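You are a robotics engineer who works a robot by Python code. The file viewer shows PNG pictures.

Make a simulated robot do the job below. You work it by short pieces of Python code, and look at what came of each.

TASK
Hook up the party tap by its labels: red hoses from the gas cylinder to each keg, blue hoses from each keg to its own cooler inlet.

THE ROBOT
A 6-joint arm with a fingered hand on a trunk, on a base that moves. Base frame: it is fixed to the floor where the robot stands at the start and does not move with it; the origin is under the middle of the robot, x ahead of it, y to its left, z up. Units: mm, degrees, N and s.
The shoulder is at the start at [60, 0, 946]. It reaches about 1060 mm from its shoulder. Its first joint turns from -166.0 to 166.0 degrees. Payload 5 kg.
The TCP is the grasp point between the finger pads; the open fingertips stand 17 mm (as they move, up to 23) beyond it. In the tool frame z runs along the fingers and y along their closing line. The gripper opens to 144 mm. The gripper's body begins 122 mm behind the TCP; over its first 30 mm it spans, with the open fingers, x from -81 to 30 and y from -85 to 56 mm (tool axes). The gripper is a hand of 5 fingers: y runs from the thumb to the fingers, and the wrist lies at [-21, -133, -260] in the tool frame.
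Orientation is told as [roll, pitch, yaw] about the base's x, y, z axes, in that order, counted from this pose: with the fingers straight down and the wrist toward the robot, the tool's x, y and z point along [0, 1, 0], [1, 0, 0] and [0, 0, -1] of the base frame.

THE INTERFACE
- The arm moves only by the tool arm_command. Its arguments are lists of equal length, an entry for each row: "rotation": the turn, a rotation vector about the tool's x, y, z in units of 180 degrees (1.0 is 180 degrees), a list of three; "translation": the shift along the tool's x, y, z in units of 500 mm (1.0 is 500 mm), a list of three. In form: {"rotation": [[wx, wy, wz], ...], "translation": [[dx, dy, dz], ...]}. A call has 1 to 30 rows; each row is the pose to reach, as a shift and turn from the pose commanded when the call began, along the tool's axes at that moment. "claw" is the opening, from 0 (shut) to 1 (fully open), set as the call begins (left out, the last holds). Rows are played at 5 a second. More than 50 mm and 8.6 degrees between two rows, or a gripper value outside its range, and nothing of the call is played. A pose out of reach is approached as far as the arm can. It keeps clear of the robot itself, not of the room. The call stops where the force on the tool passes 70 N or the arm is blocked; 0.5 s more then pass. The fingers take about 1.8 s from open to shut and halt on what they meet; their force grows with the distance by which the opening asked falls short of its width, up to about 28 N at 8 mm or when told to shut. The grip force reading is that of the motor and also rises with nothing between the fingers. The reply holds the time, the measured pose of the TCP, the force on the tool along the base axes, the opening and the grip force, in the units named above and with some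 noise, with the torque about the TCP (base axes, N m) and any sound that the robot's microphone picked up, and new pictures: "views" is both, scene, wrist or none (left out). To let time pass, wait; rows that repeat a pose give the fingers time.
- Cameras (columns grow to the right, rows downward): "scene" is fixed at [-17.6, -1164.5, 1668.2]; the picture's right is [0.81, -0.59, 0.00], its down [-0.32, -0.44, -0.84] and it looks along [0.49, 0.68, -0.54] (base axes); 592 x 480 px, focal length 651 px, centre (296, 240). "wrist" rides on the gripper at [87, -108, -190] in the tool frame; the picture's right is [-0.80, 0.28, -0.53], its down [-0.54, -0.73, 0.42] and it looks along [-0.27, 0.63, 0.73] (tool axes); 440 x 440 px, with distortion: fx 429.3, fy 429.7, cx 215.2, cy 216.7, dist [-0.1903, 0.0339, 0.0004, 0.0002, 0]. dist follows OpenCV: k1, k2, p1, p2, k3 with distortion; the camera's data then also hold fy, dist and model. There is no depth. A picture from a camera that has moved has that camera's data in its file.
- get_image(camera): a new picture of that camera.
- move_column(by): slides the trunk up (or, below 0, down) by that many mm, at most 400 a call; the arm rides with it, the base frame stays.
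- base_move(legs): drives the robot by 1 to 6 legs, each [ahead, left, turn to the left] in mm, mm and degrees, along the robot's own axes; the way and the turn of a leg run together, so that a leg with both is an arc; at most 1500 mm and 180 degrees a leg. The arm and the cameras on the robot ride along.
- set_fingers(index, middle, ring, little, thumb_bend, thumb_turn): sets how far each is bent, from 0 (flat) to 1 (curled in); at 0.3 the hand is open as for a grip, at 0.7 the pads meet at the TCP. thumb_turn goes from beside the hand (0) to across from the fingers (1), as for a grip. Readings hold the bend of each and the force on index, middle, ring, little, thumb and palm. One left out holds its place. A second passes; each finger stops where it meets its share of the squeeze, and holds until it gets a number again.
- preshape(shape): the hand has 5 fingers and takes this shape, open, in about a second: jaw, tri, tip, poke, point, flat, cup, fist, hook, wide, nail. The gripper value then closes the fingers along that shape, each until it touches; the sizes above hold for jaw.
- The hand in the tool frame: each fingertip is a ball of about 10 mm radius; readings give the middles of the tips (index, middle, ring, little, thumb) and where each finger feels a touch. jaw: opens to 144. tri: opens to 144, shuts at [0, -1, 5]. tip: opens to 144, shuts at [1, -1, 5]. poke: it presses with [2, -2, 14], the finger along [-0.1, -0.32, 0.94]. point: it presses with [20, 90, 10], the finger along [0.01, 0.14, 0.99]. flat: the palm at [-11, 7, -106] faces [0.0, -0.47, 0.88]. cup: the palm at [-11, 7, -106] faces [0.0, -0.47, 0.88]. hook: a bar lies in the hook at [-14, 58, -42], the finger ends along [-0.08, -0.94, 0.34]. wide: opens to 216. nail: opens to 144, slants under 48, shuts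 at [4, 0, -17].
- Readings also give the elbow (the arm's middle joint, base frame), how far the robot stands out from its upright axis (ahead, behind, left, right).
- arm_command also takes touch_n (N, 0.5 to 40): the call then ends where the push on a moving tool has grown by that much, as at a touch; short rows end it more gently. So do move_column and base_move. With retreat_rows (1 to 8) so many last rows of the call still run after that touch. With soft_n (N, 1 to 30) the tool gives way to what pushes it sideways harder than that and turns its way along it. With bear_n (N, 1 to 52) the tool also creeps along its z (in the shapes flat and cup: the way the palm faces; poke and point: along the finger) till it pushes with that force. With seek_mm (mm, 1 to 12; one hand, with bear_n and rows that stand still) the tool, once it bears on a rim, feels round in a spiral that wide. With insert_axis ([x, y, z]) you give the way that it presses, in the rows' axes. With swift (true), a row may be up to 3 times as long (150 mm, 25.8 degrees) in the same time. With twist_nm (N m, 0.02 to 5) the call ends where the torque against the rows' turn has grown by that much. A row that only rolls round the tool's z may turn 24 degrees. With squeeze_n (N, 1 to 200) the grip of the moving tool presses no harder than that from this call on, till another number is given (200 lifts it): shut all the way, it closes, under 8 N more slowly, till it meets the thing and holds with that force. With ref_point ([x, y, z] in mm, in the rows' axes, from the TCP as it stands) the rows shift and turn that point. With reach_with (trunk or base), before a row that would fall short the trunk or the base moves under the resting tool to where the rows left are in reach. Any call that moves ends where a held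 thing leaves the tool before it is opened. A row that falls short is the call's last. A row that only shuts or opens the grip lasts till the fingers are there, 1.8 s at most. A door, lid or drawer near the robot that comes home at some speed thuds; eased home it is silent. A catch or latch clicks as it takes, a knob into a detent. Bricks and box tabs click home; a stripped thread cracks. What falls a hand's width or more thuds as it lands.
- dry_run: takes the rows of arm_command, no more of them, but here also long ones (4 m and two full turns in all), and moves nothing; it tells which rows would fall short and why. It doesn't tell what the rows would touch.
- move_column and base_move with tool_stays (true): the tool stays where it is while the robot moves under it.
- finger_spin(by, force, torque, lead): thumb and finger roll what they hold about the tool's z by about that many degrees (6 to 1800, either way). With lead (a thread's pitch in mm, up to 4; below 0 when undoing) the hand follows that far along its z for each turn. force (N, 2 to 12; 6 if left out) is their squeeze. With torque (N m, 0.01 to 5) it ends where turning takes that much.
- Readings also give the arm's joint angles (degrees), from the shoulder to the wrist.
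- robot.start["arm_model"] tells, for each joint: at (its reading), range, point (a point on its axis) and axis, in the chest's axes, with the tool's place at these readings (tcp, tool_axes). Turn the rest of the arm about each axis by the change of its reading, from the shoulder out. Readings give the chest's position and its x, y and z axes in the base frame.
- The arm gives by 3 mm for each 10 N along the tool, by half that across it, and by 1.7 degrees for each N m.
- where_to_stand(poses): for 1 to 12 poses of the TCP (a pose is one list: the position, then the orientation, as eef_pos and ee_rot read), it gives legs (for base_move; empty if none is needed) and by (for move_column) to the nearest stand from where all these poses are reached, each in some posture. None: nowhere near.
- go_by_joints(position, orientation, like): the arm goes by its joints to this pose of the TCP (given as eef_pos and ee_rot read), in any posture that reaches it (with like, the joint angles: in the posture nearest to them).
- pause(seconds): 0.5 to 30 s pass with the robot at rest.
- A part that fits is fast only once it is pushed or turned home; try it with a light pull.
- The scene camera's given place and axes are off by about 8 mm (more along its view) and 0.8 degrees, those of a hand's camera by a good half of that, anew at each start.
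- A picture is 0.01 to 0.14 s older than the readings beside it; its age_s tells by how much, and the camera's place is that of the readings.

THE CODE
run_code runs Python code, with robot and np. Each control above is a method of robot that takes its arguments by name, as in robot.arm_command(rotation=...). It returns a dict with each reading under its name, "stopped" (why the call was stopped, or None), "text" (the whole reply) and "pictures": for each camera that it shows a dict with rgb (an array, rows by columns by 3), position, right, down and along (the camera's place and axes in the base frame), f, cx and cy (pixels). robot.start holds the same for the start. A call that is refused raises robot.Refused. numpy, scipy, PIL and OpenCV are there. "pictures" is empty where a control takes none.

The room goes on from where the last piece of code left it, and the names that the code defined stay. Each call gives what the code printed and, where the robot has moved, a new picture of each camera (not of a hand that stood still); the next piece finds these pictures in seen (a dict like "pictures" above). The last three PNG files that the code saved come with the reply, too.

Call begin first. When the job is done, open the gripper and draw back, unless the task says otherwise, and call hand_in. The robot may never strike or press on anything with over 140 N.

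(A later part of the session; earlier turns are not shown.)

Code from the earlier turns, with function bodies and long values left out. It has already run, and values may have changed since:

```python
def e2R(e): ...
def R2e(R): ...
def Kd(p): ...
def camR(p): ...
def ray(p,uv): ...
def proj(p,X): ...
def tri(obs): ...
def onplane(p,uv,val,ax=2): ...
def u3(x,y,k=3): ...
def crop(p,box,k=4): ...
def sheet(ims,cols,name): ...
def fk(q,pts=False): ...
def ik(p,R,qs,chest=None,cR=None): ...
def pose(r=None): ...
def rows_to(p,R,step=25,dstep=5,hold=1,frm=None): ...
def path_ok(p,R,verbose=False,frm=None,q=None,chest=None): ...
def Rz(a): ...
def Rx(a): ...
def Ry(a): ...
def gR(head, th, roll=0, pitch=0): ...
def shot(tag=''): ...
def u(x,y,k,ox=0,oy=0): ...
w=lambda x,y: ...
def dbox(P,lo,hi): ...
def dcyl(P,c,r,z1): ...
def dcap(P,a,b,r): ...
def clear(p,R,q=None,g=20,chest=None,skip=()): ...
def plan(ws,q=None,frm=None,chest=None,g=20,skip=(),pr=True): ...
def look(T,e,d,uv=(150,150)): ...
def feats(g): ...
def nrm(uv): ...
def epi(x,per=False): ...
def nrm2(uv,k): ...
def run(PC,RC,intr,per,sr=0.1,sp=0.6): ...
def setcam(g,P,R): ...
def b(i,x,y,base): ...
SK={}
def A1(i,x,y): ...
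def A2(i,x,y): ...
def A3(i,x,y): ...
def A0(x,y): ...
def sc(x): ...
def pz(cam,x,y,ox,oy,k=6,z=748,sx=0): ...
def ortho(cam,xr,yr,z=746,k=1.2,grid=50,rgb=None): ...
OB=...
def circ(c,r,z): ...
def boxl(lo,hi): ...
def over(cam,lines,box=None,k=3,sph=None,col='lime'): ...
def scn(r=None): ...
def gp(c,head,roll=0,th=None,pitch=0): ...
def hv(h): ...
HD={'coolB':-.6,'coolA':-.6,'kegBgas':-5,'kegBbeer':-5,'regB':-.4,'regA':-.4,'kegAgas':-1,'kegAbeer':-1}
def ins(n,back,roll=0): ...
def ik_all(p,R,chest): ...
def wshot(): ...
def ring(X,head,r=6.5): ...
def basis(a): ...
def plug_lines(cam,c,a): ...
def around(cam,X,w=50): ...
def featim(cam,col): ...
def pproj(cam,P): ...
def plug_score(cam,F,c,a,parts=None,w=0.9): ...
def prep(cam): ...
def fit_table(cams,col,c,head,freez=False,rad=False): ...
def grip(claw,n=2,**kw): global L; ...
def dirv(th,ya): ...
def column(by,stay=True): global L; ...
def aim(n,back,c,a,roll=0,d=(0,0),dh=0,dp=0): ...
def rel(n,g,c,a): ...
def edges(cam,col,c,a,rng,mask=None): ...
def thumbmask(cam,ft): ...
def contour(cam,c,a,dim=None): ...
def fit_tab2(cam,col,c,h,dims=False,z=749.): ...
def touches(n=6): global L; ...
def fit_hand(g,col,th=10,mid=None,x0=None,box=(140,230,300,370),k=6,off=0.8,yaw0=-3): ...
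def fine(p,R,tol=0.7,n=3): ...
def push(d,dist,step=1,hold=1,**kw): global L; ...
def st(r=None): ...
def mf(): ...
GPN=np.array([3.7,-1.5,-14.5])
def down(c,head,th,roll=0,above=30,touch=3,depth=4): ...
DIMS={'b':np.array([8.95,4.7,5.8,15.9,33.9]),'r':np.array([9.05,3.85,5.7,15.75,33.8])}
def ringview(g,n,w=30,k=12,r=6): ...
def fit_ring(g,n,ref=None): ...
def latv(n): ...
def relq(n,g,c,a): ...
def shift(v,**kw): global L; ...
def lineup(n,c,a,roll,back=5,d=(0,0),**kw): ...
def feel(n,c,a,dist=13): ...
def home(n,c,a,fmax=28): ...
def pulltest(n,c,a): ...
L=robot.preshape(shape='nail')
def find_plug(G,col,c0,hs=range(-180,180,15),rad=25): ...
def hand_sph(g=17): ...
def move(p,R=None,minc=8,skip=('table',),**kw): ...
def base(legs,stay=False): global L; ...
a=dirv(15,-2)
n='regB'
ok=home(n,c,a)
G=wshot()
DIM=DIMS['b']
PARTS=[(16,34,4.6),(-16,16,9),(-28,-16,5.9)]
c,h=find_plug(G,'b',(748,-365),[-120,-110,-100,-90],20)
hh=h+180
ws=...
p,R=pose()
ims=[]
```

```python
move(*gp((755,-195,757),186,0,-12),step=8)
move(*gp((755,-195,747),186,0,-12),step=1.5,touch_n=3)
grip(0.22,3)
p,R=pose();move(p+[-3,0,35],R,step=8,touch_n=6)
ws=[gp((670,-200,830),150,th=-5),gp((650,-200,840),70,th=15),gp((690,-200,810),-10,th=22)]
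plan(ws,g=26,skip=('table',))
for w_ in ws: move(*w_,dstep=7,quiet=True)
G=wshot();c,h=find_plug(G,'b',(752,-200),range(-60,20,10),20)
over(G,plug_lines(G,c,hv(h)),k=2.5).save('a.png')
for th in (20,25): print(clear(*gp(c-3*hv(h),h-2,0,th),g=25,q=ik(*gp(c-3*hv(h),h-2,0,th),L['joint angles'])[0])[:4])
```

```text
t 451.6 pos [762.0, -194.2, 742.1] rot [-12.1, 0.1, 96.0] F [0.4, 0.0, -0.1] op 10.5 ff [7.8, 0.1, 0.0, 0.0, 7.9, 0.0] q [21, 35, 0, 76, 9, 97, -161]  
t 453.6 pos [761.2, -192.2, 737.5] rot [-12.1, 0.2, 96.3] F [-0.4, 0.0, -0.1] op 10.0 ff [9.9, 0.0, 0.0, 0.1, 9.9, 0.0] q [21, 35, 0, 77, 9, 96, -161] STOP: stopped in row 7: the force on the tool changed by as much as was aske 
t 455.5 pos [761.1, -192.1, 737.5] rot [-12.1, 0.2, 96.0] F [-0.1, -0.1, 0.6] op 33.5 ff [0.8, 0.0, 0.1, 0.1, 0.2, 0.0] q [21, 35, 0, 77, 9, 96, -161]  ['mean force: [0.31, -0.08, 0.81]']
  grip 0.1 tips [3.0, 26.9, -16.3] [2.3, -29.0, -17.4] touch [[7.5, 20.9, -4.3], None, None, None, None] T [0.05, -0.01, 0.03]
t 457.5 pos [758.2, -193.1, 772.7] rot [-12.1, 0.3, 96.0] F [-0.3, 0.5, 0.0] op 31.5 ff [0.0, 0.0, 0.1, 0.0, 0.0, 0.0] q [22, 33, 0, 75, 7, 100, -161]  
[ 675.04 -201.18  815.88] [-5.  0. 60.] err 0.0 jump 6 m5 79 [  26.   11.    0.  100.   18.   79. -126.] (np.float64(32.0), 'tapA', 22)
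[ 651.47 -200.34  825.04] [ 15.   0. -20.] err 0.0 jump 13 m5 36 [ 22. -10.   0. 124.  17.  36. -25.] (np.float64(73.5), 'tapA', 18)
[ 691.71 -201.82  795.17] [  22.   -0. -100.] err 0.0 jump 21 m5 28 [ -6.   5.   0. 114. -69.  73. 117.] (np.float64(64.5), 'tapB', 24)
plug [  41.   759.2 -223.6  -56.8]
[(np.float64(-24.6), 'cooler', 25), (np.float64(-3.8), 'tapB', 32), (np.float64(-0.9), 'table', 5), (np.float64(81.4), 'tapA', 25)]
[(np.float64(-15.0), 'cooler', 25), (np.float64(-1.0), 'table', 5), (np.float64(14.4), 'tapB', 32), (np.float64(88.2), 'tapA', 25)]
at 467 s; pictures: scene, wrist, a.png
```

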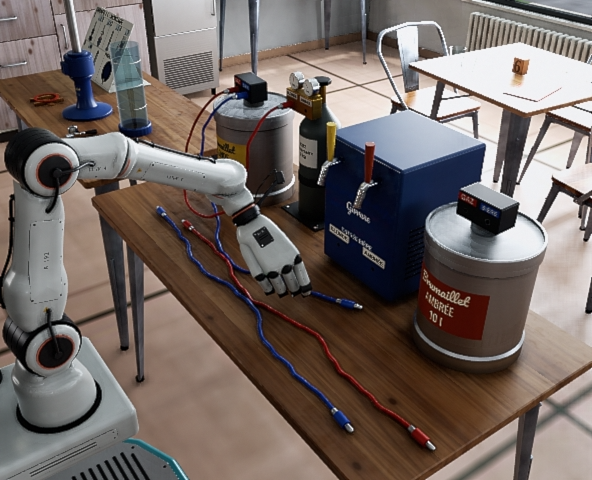

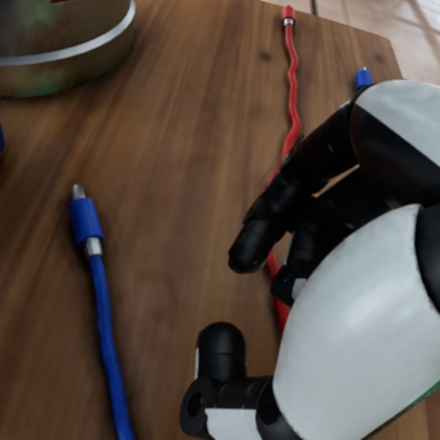

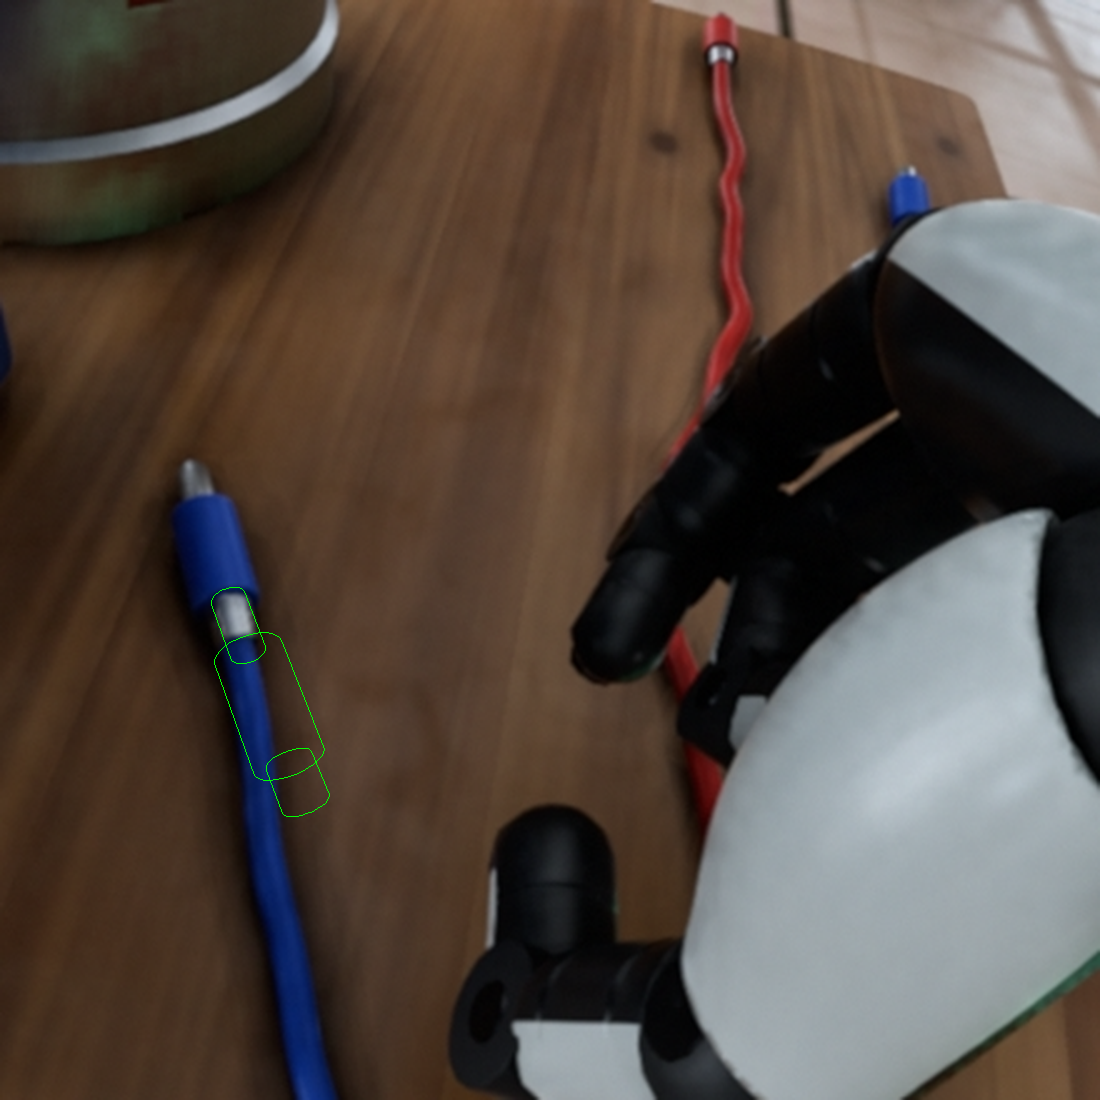

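```python
c,h=find_plug(G,'b',onplane(G,(86,220),749),range(-80,-30,10),10)
q_=np.array(L['joint angles'])
for hd in(-45,-60,-75,-90):
    print('heading',hd,'  y:',list(range(-420,-99,40)))
    for x_ in(720,690,660,620):
        row=[]
        for y_ in range(-420,-99,40):
            p_,R_=gp((x_,y_,749),hd-2,0,24);qq,e=ik(p_,R_,[0,25,0,95,-70,100,135])
            row.append(int(clear(p_,R_,qq,25,None,('table',))[0][0]) if e<1 else -99)
        print('  x',x_,row,np.round(qq))
ortho(scn(),(400,1050),(-820,620),k=1.3).save('b.png')
```

```text
plug [  73.   784.9 -263.4  -61.2]
heading -45   y: [-420, -380, -340, -300, -260, -220, -180, -140, -100]
  x 720 [5, 21, 8, 4, 16, 10, 15, 34, 32] [-17.  33.   0.  85. -69. 110. 135.]
  x 690 [33, 32, 14, 25, 40, 16, 20, 48, 53] [-18.  29.   0.  92. -68. 108. 138.]
  x 660 [61, 48, 34, 43, 55, 36, 39, 61, 76] [-19.  24.   0.  98. -66. 106. 141.]
  x 620 [100, 79, 70, 75, 84, 71, 73, 89, 110] [-20.  19.   0. 106. -65. 104. 144.]
heading -60   y: [-420, -380, -340, -300, -260, -220, -180, -140, -100]
  x 720 [-31, -11, -13, -31, -18, 12, 14, 17, 19] [-15.  40.   0.  74. -71. 124. 135.]
  x 690 [-9, 5, 3, -9, 0, 25, 7, 23, 31] [-16.  35.   0.  82. -68. 121. 139.]
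  x 660 [17, 28, 26, 17, 24, 36, 21, 34, 48] [-16.  30.   0.  89. -66. 118. 143.]
  x 620 [55, 63, 59, 54, 60, 63, 54, 62, 77] [-18.  25.   0.  98. -63. 114. 147.]
heading -75   y: [-420, -380, -340, -300, -260, -220, -180, -140, -100]
  x 720 [-33, -28, -19, -29, -33, -19, -10, 7, 7] [-12.  46.   0.  63. -74. 140. 134.]
  x 690 [-35, -30, 0, -30, -34, -8, 16, 8, 31] [-13.  41.   0.  72. -69. 134. 140.]
  x 660 [-17, -14, 10, -14, -17, 3, 25, 16, 36] [-13.  36.   0.  80. -65. 129. 145.]
  x 620 [16, 18, 36, 18, 16, 30, 51, 45, 59] [-14.  30.   0.  90. -61. 124. 150.]
heading -90   y: [-420, -380, -340, -300, -260, -220, -180, -140, -100]
  x 720 [-55, -55, -55, -55, -55, -55, -55, -23, 5] [ -9.  53.   0.  52. -82. 158. 129.]
  x 690 [-25, -33, -25, -25, -30, -27, -25, -8, 11] [-10.  46.   0.  63. -71. 146. 141.]
  x 660 [-16, -38, -25, -8, -36, -31, -1, 15, 17] [-10.  41.   0.  73. -65. 139. 148.]
  x 620 [0, -15, -6, 6, -13, -11, 12, 44, 45] [-11.  34.   0.  83. -59. 132. 154.]
at 467 s; pictures: b.png
```

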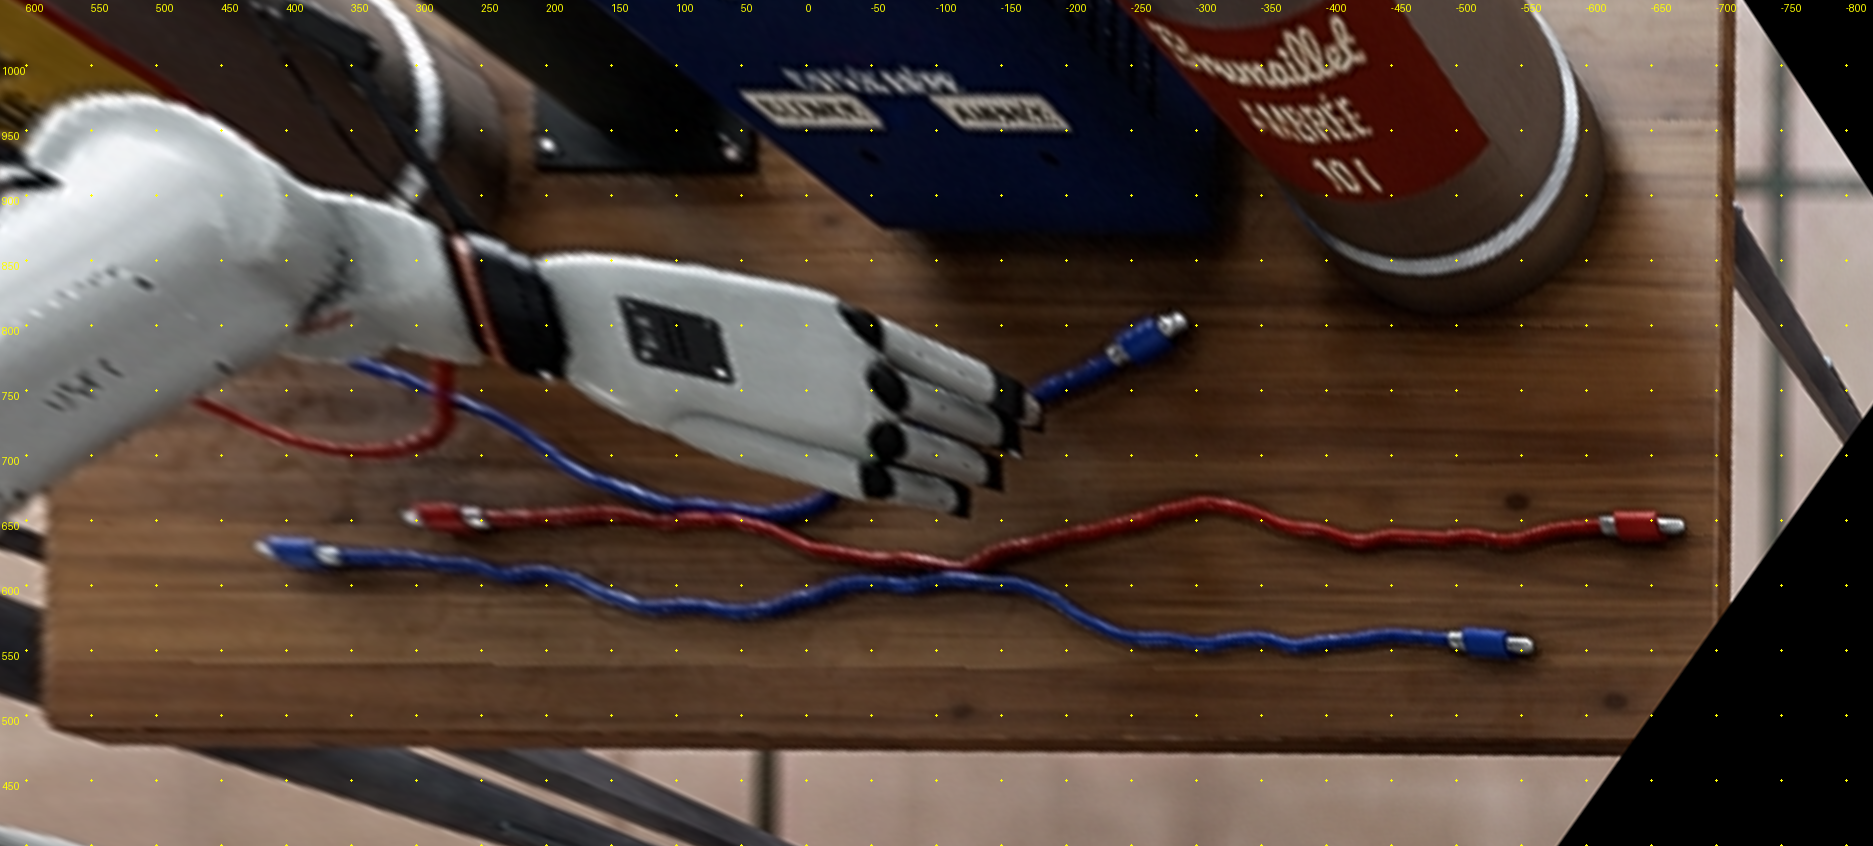

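```python
hh=h+180
ws=[gp((670,-220,840),60,th=10),gp((700,-250,830),hh,th=-12),gp(c+[0,0,30],hh,0,-12),gp(c,hh,0,-12),gp((745,-215,765),135,0,-12),gp((700,-150,765),160,0,-12),gp((690,-105,757),178,0,-12)]
plan(ws,g=26,skip=('table',))
for w_ in ws[:2]: move(*w_,dstep=7,quiet=True)
G=wshot();c,h=find_plug(G,'b',c,[h],5);hh=h+180
down(c,hh,-12,depth=5)
grip(0,6,squeeze_n=6)
grip(0,4,squeeze_n=18)
p,R=pose();move(p+[-5,5,10],R,step=5)
ims=[]
for w_ in ws[4:]:
    move(*w_,step=10,dstep=4);print(L.get('touch'));assert not L['stopped']
    ims.append(crop(wshot(),(0,0,440,440),1.5))
sheet(ims,3,'a.png')
```

```text
[ 670.74 -221.73  825.08] [ 10.   0. -30.] err 0.0 jump 17 m5 32 [ 17.  -7.   0. 120.  -8.  33.   7.] (np.float64(73.7), 'tapB', 24)
[ 704.51 -255.09  816.59] [-12.   0.  29.] err 0.0 jump 13 m5 33 [ 25.   4.   0. 108.  23.  48. -92.] (np.float64(63.5), 'tapA', 18)
[ 789.44 -268.53  765.59] [-12.   0.  29.] err 0.0 jump 5 m5 44 [ 22.  20.   0.  96.  26.  44. -91.] (np.float64(5.9), 'cooler', 15)
[ 789.44 -268.53  735.59] [-12.   0.  29.] err 0.0 jump 4 m5 40 [ 22.  22.   0.  98.  30.  40. -94.] (np.float64(5.9), 'cooler', 15)
[ 750.75 -218.63  751.59] [-12.   0.  45.] err 0.0 jump 7 m5 44 [  22.   17.    0.  102.   31.   51. -113.] (np.float64(17.2), 'cooler', 15)
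[ 706.75 -150.86  751.59] [-12.   0.  70.] err 0.0 jump 7 m5 56 [  19.   15.    0.  105.   27.   68. -136.] (np.float64(52.3), 'cooler', 15)
[ 696.68 -103.73  743.59] [-12.   0.  88.] err 0.0 jump 5 m5 71 [  15.   18.    0.  101.   21.   78. -150.] (np.float64(71.6), 'tapA', 32)
plug [  75.   785.6 -265.9  -60.1]
Traceback (most recent call last):
  File "code66", line 7, in <module>
    down(c,hh,-12,depth=5)
    ~~~~^^^^^^^^^^^^^^^^^^
  File "code43", line 5, in down
    move(*gp(c+[0,0,above],head,roll,th),quiet=True)
    ~~~~^^^^^^^^^^^^^^^^^^^^^^^^^^^^^^^^^^^^^^^^^^^^
  File "code56", line 15, in move
    if cl[0]<min(minc,now-1): raise Exception(f'clearance {cl} now {now}')
                              ^^^^^^^^^^^^^^^^^^^^^^^^^^^^^^^^^^^^^^^^^^^^
Exception: clearance (np.float64(4.8), 'cooler', 15) now 63.3
at 472 s; pictures: scene, wrist
```

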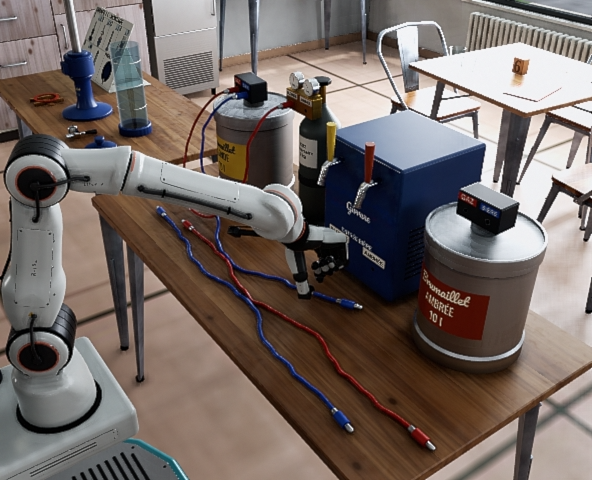

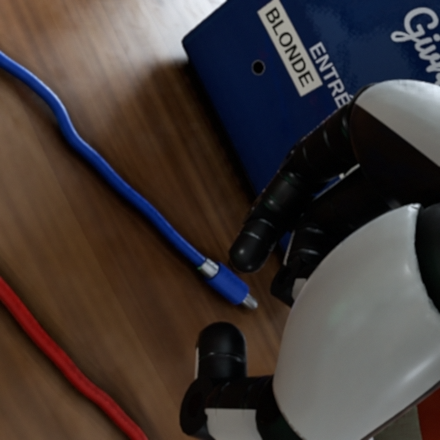

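```python
th=-22;cg=c+4*hv(hh)
ws=[gp(cg+[0,0,30],hh-4,0,th),gp(cg,hh-4,0,th),gp((745,-215,765),135,0,th),gp((700,-150,765),160,0,th),gp((690,-105,757),178,0,th)]
plan(ws,g=26,skip=('table',))
down(cg,hh-4,th,depth=5)
grip(0,6,squeeze_n=6)
grip(0,4,squeeze_n=18)
p,R=pose();move(p+[-5,5,10],R,step=5)
ims=[]
for w_ in ws[2:]:
    move(*w_,step=10,dstep=4);print(L.get('touch'));assert not L['stopped']
    ims.append(crop(wshot(),(0,0,440,440),1.5))
sheet(ims,3,'a.png')
```

```text
[ 788.78 -269.79  766.94] [-22.   0.  26.] err 0.0 jump 7 m5 27 [ 19.  15.   0. 104.  24.  27. -83.] (np.float64(16.1), 'cooler', 15)
[ 788.78 -269.79  736.94] [-22.   0.  26.] err 0.0 jump 6 m5 24 [ 19.  17.   0. 106.  30.  24. -88.] (np.float64(16.1), 'cooler', 15)
[ 752.33 -220.21  752.94] [-22.   0.  45.] err 0.0 jump 13 m5 28 [  20.   11.    0.  110.   40.   38. -119.] (np.float64(27.9), 'cooler', 15)
[ 708.84 -151.62  752.94] [-22.   0.  70.] err 0.0 jump 8 m5 43 [  19.    9.    0.  113.   37.   57. -145.] (np.float64(65.5), 'cooler', 15)
[ 698.91 -103.81  744.94] [-22.   0.  88.] err 0.0 jump 5 m5 61 [  17.   13.    0.  110.   31.   69. -159.] (np.float64(106.4), 'cooler', 11)
t 477.7 pos [788.2, -271.8, 737.9] rot [-22.4, -0.1, 26.3] F [0.4, 0.4, 0.5] op 32.0 ff [0.6, 0.0, 0.0, 0.0, 0.0, 0.0] q [18, 17, 0, 106, 31, 24, -89] STOP: stopped in row 8: the force on the tool changed by as much as was aske 
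 tips z [750.9, 754.0] touch [[7.9, 20.9, -4.9], None, None, None, None] [array([ 802.9, -254.3,  739.5])]
t 480.1 pos [787.7, -272.0, 738.1] rot [-22.4, -0.1, 26.3] F [0.2, 0.5, 1.3] op 12.1 ff [3.6, 0.1, 0.0, 0.0, 3.1, 0.0] q [18, 16, 0, 106, 31, 24, -89]  ['mean force: [0.3, -0.06, 1.08]']
  grip 3.0 tips [4.4, 14.3, -15.6] [3.0, -19.5, -17.9] touch [[5.6, 6.5, -14.4], None, None, None, [4.3, -10.6, -16.1]] T [0.03, 0.03, -0.01]
t 480.9 pos [787.9, -271.9, 738.3] rot [-22.4, -0.2, 26.3] F [-1.3, 0.4, 0.9] op 10.7 ff [7.8, 0.0, 0.1, 0.0, 6.8, 0.1] q [18, 16, 0, 106, 31, 24, -89]  ['mean force: [-0.09, -0.02, 0.92]']
  grip 7.9 tips [4.1, 14.5, -15.9] [3.0, -19.5, -17.9] touch [[4.2, 7.6, -14.0], None, None, None, [4.4, -9.6, -16.0]] T [0.04, -0.01, 0.0]
t 481.8 pos [783.6, -264.8, 749.3] rot [-22.5, -0.2, 26.4] F [-0.1, -1.0, -0.8] op 10.6 ff [6.6, 0.1, 0.0, 0.0, 6.4, 0.1] q [18, 15, 0, 106, 29, 24, -87]  
t 483.7 pos [752.2, -219.8, 753.9] rot [-21.7, -0.1, 44.8] F [0.0, -0.4, -0.2] op 9.8 ff [7.5, 0.1, 0.1, 0.0, 7.5, 0.1] q [20, 12, 0, 110, 40, 39, -118]  
[[3.7, 7.0, -13.7], None, None, None, [4.0, -10.7, -14.3]]
t 486.1 pos [708.2, -152.6, 750.9] rot [-21.8, -0.2, 69.8] F [0.8, -0.2, -0.3] op 9.8 ff [7.4, 0.0, 0.0, 0.0, 7.3, 0.0] q [19, 9, 0, 113, 37, 57, -145]  
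[[4.3, 6.7, -14.9], None, None, None, [5.2, -10.5, -15.2]]
t 488.1 pos [699.2, -102.9, 744.8] rot [-21.8, 0.2, 88.0] F [-0.2, -0.1, -0.9] op 10.1 ff [7.6, 0.0, 0.0, 0.0, 7.6, 0.0] q [16, 13, 0, 110, 31, 69, -158]  
[[4.4, 6.1, -14.3], None, None, None, [5.1, -9.5, -15.2]]
at 488 s; pictures: scene, wrist, a.png
```

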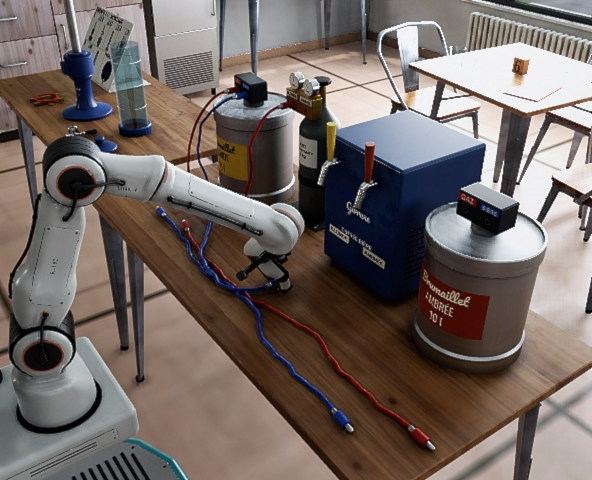

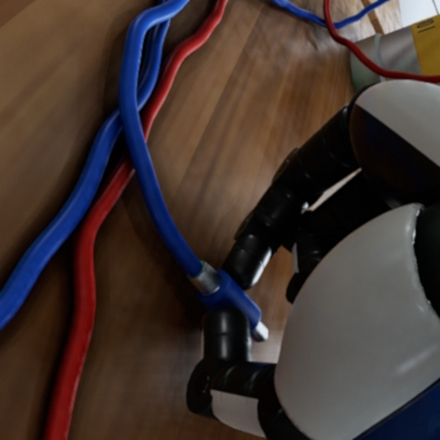

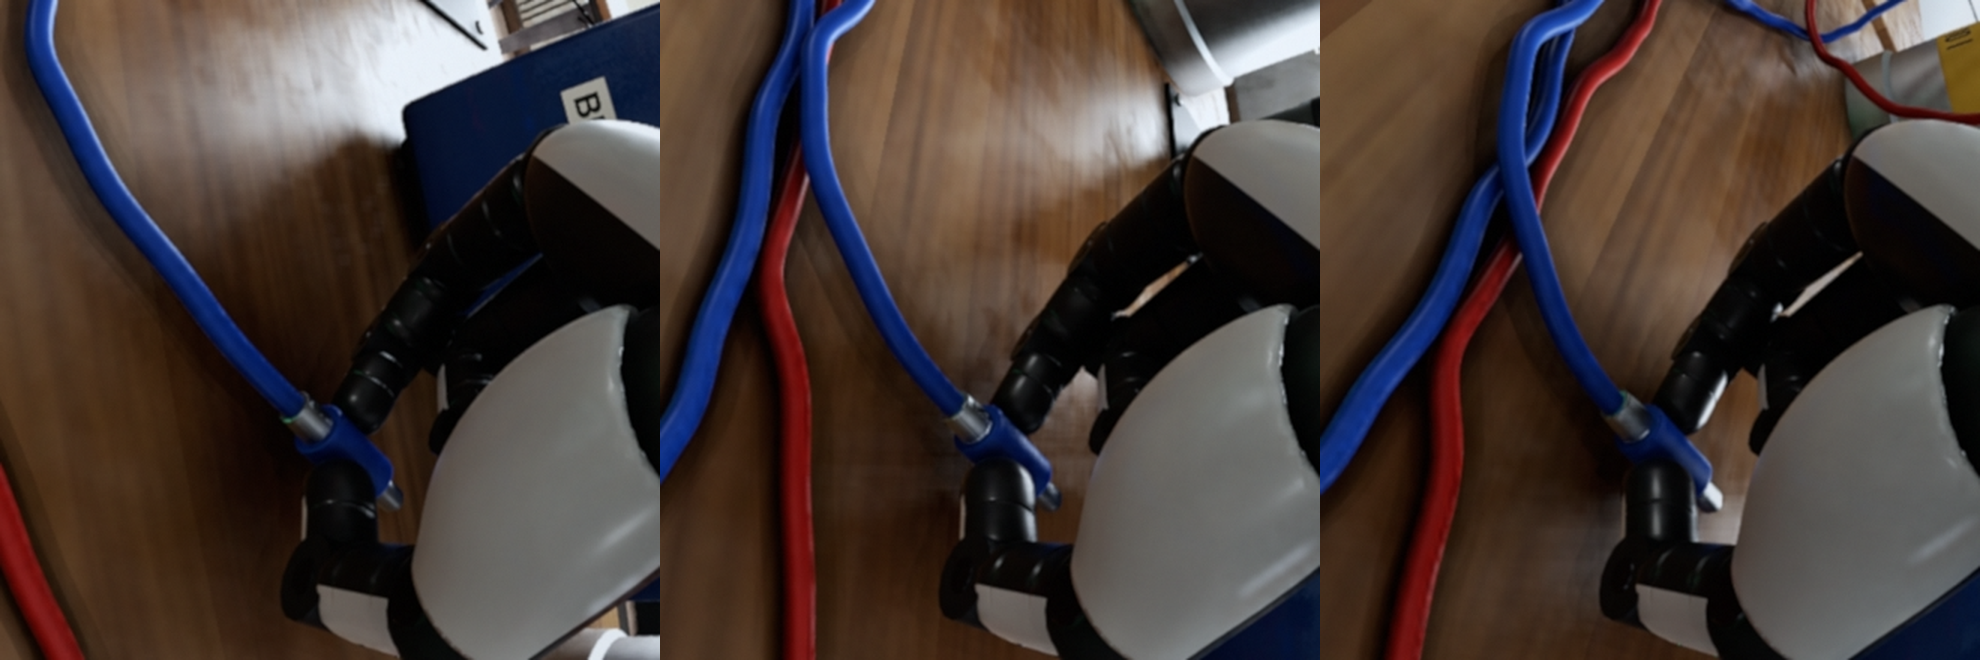

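```python
move(*gp((695,-105,746),178,0,th),step=1.5,touch_n=3)
grip(0.25,3)
p,R=pose();p=p+[0,0,1]
piv=p+R@GPN
def about(piv2,an): R2=Rz(an)@R;return piv2-R2@GPN,R2
ims=[crop(wshot(),(0,0,440,440),1.5)]
move(*about(piv+[0,-25,0],-20),step=2.5,dstep=2,touch_n=6);ims.append(crop(wshot(),(0,0,440,440),1.5))
move(*about(piv+[-2,-45,0],-32),step=2.5,dstep=2,touch_n=6);ims.append(crop(wshot(),(0,0,440,440),1.5))
sheet(ims,3,'a.png')
```

```text
t 490.2 pos [702.8, -104.0, 739.3] rot [-22.5, 0.1, 88.0] F [-0.1, 0.0, -0.2] op 10.6 ff [9.3, 0.0, 0.0, 0.0, 9.4, 0.0] q [16, 13, 0, 110, 32, 68, -159] STOP: stopped in row 7: the force on the tool changed by as much as was aske 
t 492.1 pos [702.7, -103.9, 739.2] rot [-22.5, 0.1, 88.0] F [1.2, 0.5, -0.3] op 36.2 ff [0.0, 0.0, 0.0, 0.0, 0.2, 0.0] q [16, 13, 0, 110, 32, 68, -159]  ['mean force: [-0.06, -0.03, 0.47]']
  grip 0.0 tips [2.4, 28.3, -16.6] [2.1, -30.9, -17.4] touch None T [-0.03, -0.01, -0.02]
t 494.9 pos [702.5, -130.9, 739.2] rot [-22.3, 0.1, 68.1] F [-0.9, -0.6, -0.1] op 36.4 ff [0.0, 0.0, 0.1, 0.0, 0.1, 0.1] q [17, 8, 0, 117, 41, 52, -143]  
t 497.2 pos [700.9, -155.8, 739.8] rot [-22.3, 0.2, 56.0] F [-0.6, -0.3, -0.6] op 36.4 ff [0.0, 0.0, 0.0, 0.1, 0.1, 0.0] q [17, 5, 0, 121, 45, 42, -132]
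at 497 s; pictures: scene, wrist, a.png
```

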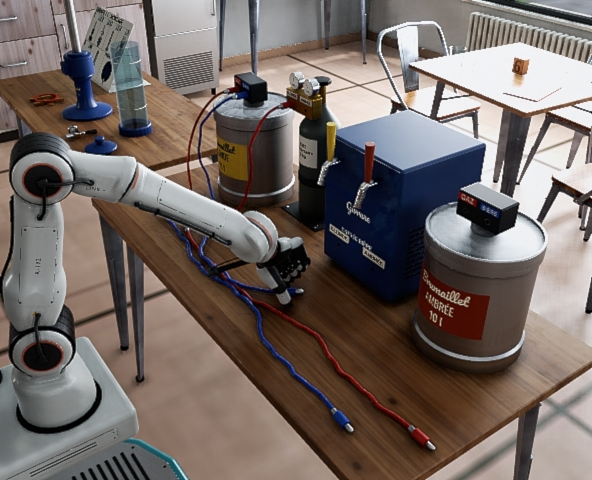

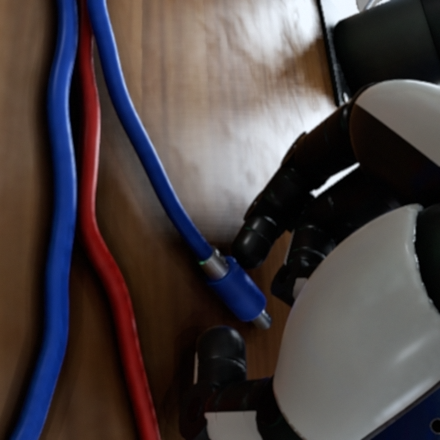

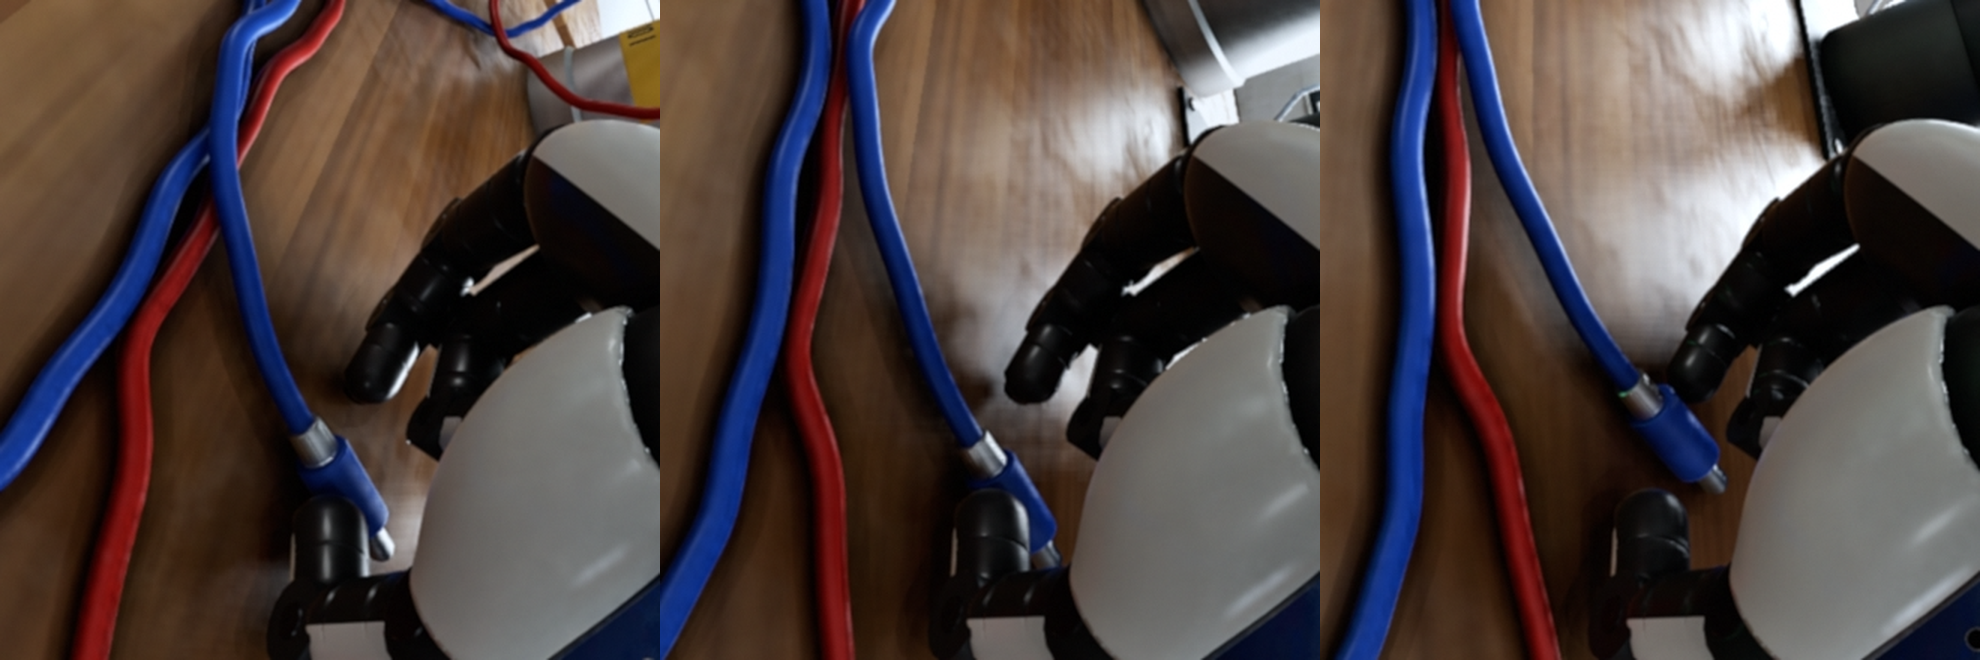

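```python
shift([-2,4,0]);p,R=pose();cw=p+R@GPN;move(p+[-3,0,35],R,step=6,touch_n=6)
ws=[gp((660,-160,830),130,th=-5),gp((640,-150,840),60,th=15),gp((655,-125,810),-30,th=22)]
plan(ws,g=28,skip=('table',))
for w_ in ws: move(*w_,dstep=7,quiet=True)
grip(0.21,2)
G=wshot();c,h=find_plug(G,'b',cw,range(-70,-10,10),20)
over(G,plug_lines(G,c,hv(h)),k=2.5).save('a.png')
for th in (20,25): print(clear(*gp(c-3*hv(h),h-2,0,th),g=25,q=ik(*gp(c-3*hv(h),h-2,0,th),L['joint angles'])[0])[:4])
```

```text
t 500.3 pos [694.4, -150.1, 774.4] rot [-22.5, 0.2, 56.2] F [-0.8, 0.4, 0.3] op 36.4 ff [0.0, 0.0, 0.1, 0.1, 0.0, 0.0] q [16, 1, 0, 120, 39, 45, -127]  
[ 664.33 -162.83  815.88] [-5.  0. 40.] err 0.0 jump 8 m5 48 [ 20.   0.   0. 112.  24.  59. -99.] (np.float64(95.5), 'tapB', 15)
[ 641.39 -150.6   825.04] [ 15.   0. -30.] err 0.0 jump 14 m5 31 [ 11. -16.   0. 129.  -8.  31.  16.] (np.float64(101.0), 'tapA', 18)
[ 655.98 -127.3   795.17] [  22.    0. -120.] err 0.0 jump 21 m5 32 [-17.  11.   0. 106. -70.  99. 127.] (np.float64(98.2), 'tapB', 24)
t 509.0 pos [657.1, -128.5, 795.4] rot [22.2, -0.5, -120.0] F [-0.6, -0.2, -0.1] op 28.4 ff [0.0, 0.0, 0.0, 0.0, 0.0, 0.1] q [-17, 12, 0, 106, -70, 100, 127]  ['mean force: [0.06, -0.06, -0.25]']
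  grip 0.0 tips [3.2, 24.1, -16.3] [3.0, -25.2, -18.4] touch None T [0.01, 0.02, -0.02]
plug [  77.   702.4 -144.4  -35.7]
[(np.float64(-0.9), 'table', 5), (np.float64(48.4), 'tapB', 25), (np.float64(57.0), 'cooler', 25), (np.float64(97.1), 'hangB', 32)]
[(np.float64(-1.0), 'table', 5), (np.float64(61.5), 'tapB', 25), (np.float64(72.6), 'cooler', 25), (np.float64(97.3), 'hangB', 32)]
at 509 s; pictures: scene, wrist, a.png
```

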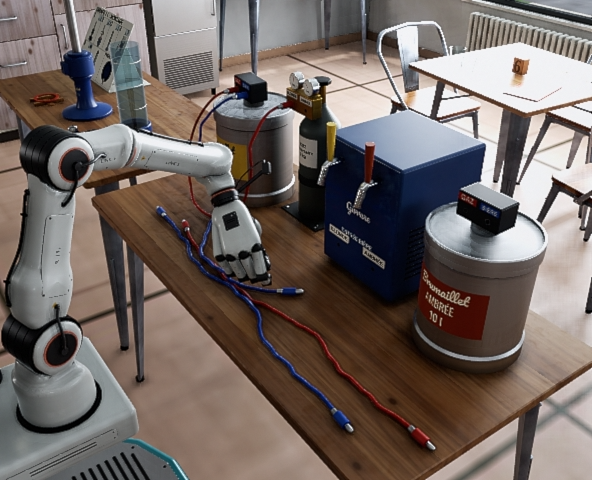

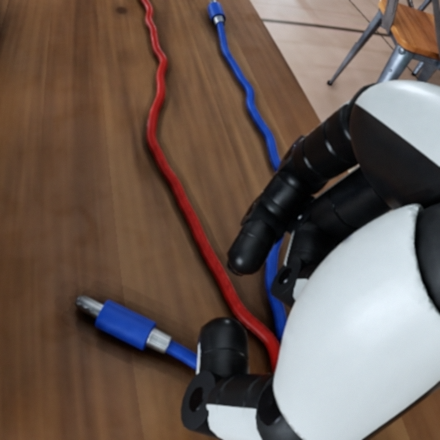

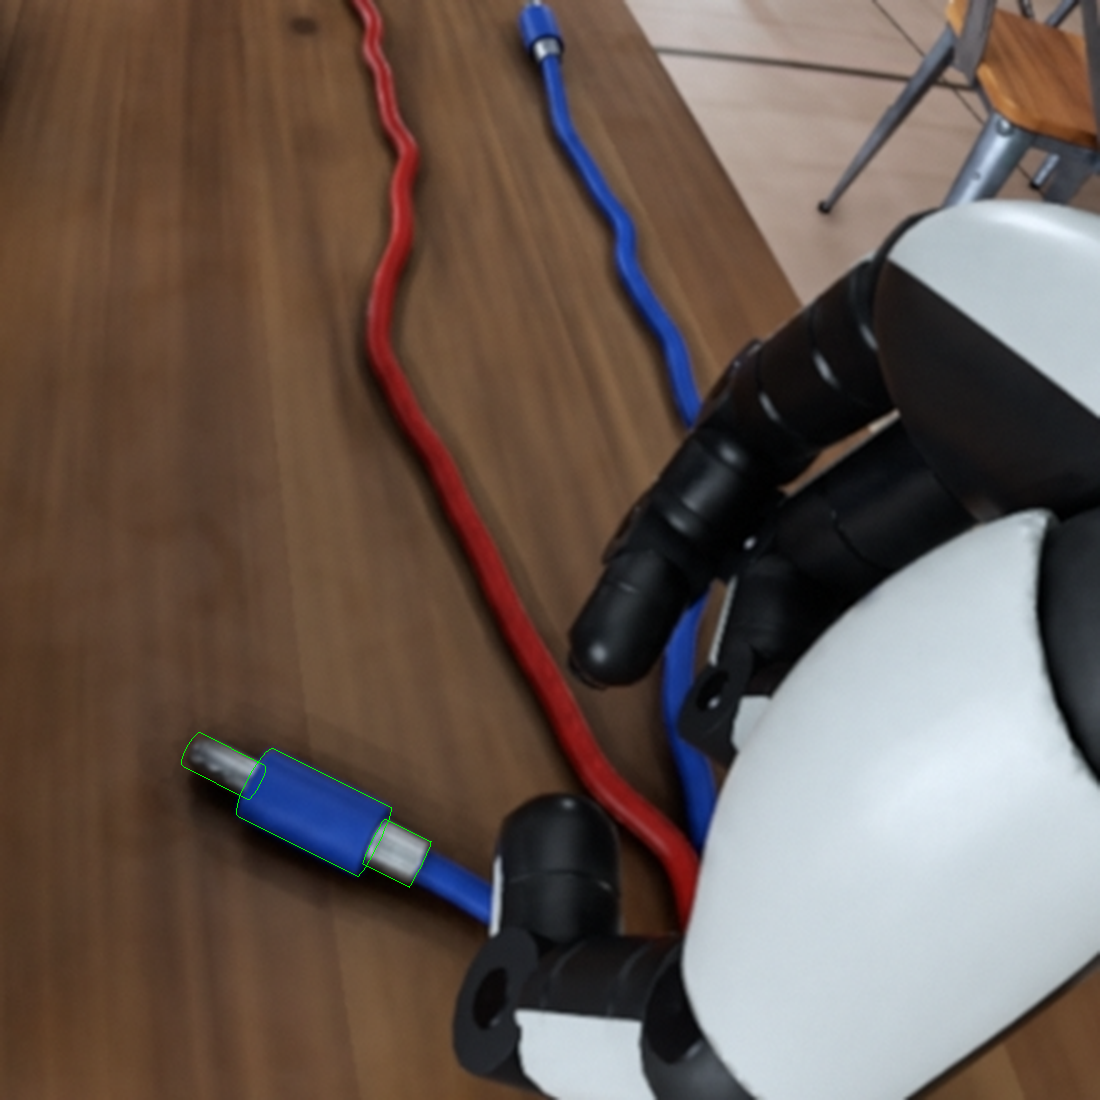

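```python
def pick(c,h,th,col,back=4,above=25,dh=-1.5):
    global DIM,PARTS
    DIM=DIMS[col];PARTS=[(16,34,DIM[1]),(-16,16,9),(-28,-16,5.9)]
    down(c-back*hv(h),h+dh,th,above=above,depth=5)
    p,R=pose();z=[(p+R@np.array(L['fingertips'][i]))[2] for i in(0,4)]
    push([0,0,-1],0.8,step=.4,hold=3);print(L.get('touch'))
    if np.mean(z)>754.5: print('TOO HIGH');return None
    grip(0,6,squeeze_n=6);grip(0,5,squeeze_n=18)
    g=wshot();r=fit_hand(g,col,th);print(' world',g['tcp'][0]+g['tcp'][1]@r[0],g['tcp'][1]@r[1]);return r
r=pick(c,h,23,'b')
if r:
    p,R=pose();move(p+[0,0,25],R,step=6)
    move(*gp((715,-135,809),-5,-5,th=22),step=8,dstep=3);print(L.get('touch'))
    g=wshot();r2=fit_hand(g,'b',20);sheet([r[3],r2[3]],2,'a.png')
    for roll in(0,-10,-20):
        for back in(40,0,-20):
            pr=aim('coolB',back,*r2[:2],roll=roll);qq,e=ik(*pr,L['joint angles']);print(roll,back,np.round(qq),round(e),clear(*pr,qq)[:3])
```

```text
t 514.2 pos [700.6, -144.6, 734.3] rot [23.2, 0.3, -127.3] F [0.5, 0.1, 1.3] op 30.3 ff [1.5, 0.0, 0.0, 0.0, 0.1, 0.0] q [-14, 24, 0, 98, -68, 96, 135] STOP: stopped in row 8: the force on the tool changed by as much as was aske 
 tips z [749.6, 752.1] touch [[-3.4, 17.6, -7.1], None, None, None, None] [array([ 685.2, -155. ,  739.4])]
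t 515.4 pos [700.6, -144.8, 734.3] rot [23.2, 0.4, -127.5] F [-0.3, 1.4, 2.8] op 30.2 ff [2.6, 0.0, 0.0, 0.0, 0.0, 0.0] q [-14, 24, 0, 98, -68, 96, 135]  ['mean force: [-0.31, 0.99, 2.5]']
[[-2.8, 17.1, -7.4], None, None, None, None]
t 518.1 pos [700.9, -144.9, 733.9] rot [23.2, 0.4, -127.3] F [0.4, 1.4, 2.8] op 5.2 ff [5.8, 0.0, 0.1, 0.1, 7.8, 0.0] q [-14, 24, 0, 98, -68, 96, 135]  ['mean force: [0.05, 0.24, 1.79]']
  grip 6.4 tips [5.5, 11.9, -15.3] [3.4, -17.6, -17.7] touch [[6.5, 4.3, -10.8], None, None, None, [3.7, -7.5, -10.6]] T [0.04, 0.02, -0.01]
t 519.3 pos [700.9, -144.9, 734.2] rot [23.2, 0.4, -127.3] F [1.0, 0.1, 2.2] op 3.6 ff [12.4, 0.0, 0.1, 0.0, 17.9, 0.1] q [-14, 24, 0, 98, -68, 96, 135]  ['mean force: [0.63, 1.1, 2.63]']
  grip 17.6 tips [4.8, 10.4, -15.0] [2.9, -15.1, -17.8] touch [[4.8, 4.1, -12.8], None, None, None, [3.3, -8.3, -13.1]] T [0.05, 0.0, -0.01]
inhand x [ 5.78 -1.02  1.51  8.74 -3.4  -0.01  0.25 -0.45  0.   -0.  ] sd [5.23 2.85] tip [43.07 -5.48 -5.43] score 22.7
 world [ 706.24 -144.01  747.9 ] [ 0.8  -0.54  0.25]
t 520.6 pos [700.9, -146.0, 759.3] rot [23.2, 0.4, -127.4] F [-0.5, 0.3, -0.2] op 2.8 ff [7.2, 0.1, 0.1, 0.1, 9.9, 0.0] q [-14, 22, 0, 97, -69, 100, 131]  
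t 523.2 pos [718.0, -135.4, 794.9] rot [21.9, -5.0, -94.6] F [-0.5, 0.1, 0.1] op 2.8 ff [6.7, 0.1, 0.0, 0.0, 9.1, 0.0] q [-15, 10, 0, 110, -74, 79, 118]  
[[4.4, 4.5, -14.0], None, None, None, [3.2, -7.7, -12.8]]
inhand x [ 6.23 -1.38  1.65 13.78 -1.83 -0.25 -0.03  0.13 -0.01 -0.01] sd [4.6  2.43] tip [42.45 -4.26 -2.22] score 21.3
0 40 [-11.  22.   0.  89. -66.  84.  99.] 0 [(np.float64(40.9), 'cooler', 24), (np.float64(51.6), 'tapB', 21), (np.float64(62.1), 'table', 5)]
0 0 [-10.  29.   0.  80. -66.  86.  95.] 0 [(np.float64(26.3), 'tapB', 21), (np.float64(27.3), 'cooler', 24), (np.float64(62.1), 'table', 5)]
0 -20 [-10.  32.   0.  75. -67.  88.  93.] 0 [(np.float64(7.6), 'cooler', 5), (np.float64(19.0), 'tapB', 21), (np.float64(62.1), 'table', 5)]
-10 40 [-15.  25.   0.  89. -78.  90. 102.] 0 [(np.float64(54.3), 'table', 5), (np.float64(55.9), 'tapB', 19), (np.float64(67.5), 'cooler', 5)]
-10 0 [-14.  31.   0.  80. -78.  92.  98.] 0 [(np.float64(27.5), 'cooler', 5), (np.float64(44.7), 'tapB', 19), (np.float64(51.8), 'hangB', 32)]
-10 -20 [-13.  34.   0.  75. -78.  93.  96.] 0 [(np.float64(7.6), 'cooler', 5), (np.float64(42.8), 'hangB', 32), (np.float64(45.4), 'tapB', 21)]
-20 40 [-18.  28.   0.  89. -89.  98. 103.] 0 [(np.float64(46.7), 'table', 5), (np.float64(49.0), 'hangB', 32), (np.float64(62.1), 'tapB', 19)]
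-20 0 [-17.  34.   0.  80. -89.  99.  99.] 0 [(np.float64(22.5), 'hangB', 32), (np.float64(27.6), 'cooler', 5), (np.float64(46.7), 'table', 5)]
-20 -20 [-16.  38.   0.  75. -90. 100.  97.] 0 [(np.float64(7.6), 'cooler', 5), (np.float64(12.4), 'hangB', 32), (np.float64(43.3), 'cyl', 25)]
at 523 s; pictures: scene, wrist, a.png
```

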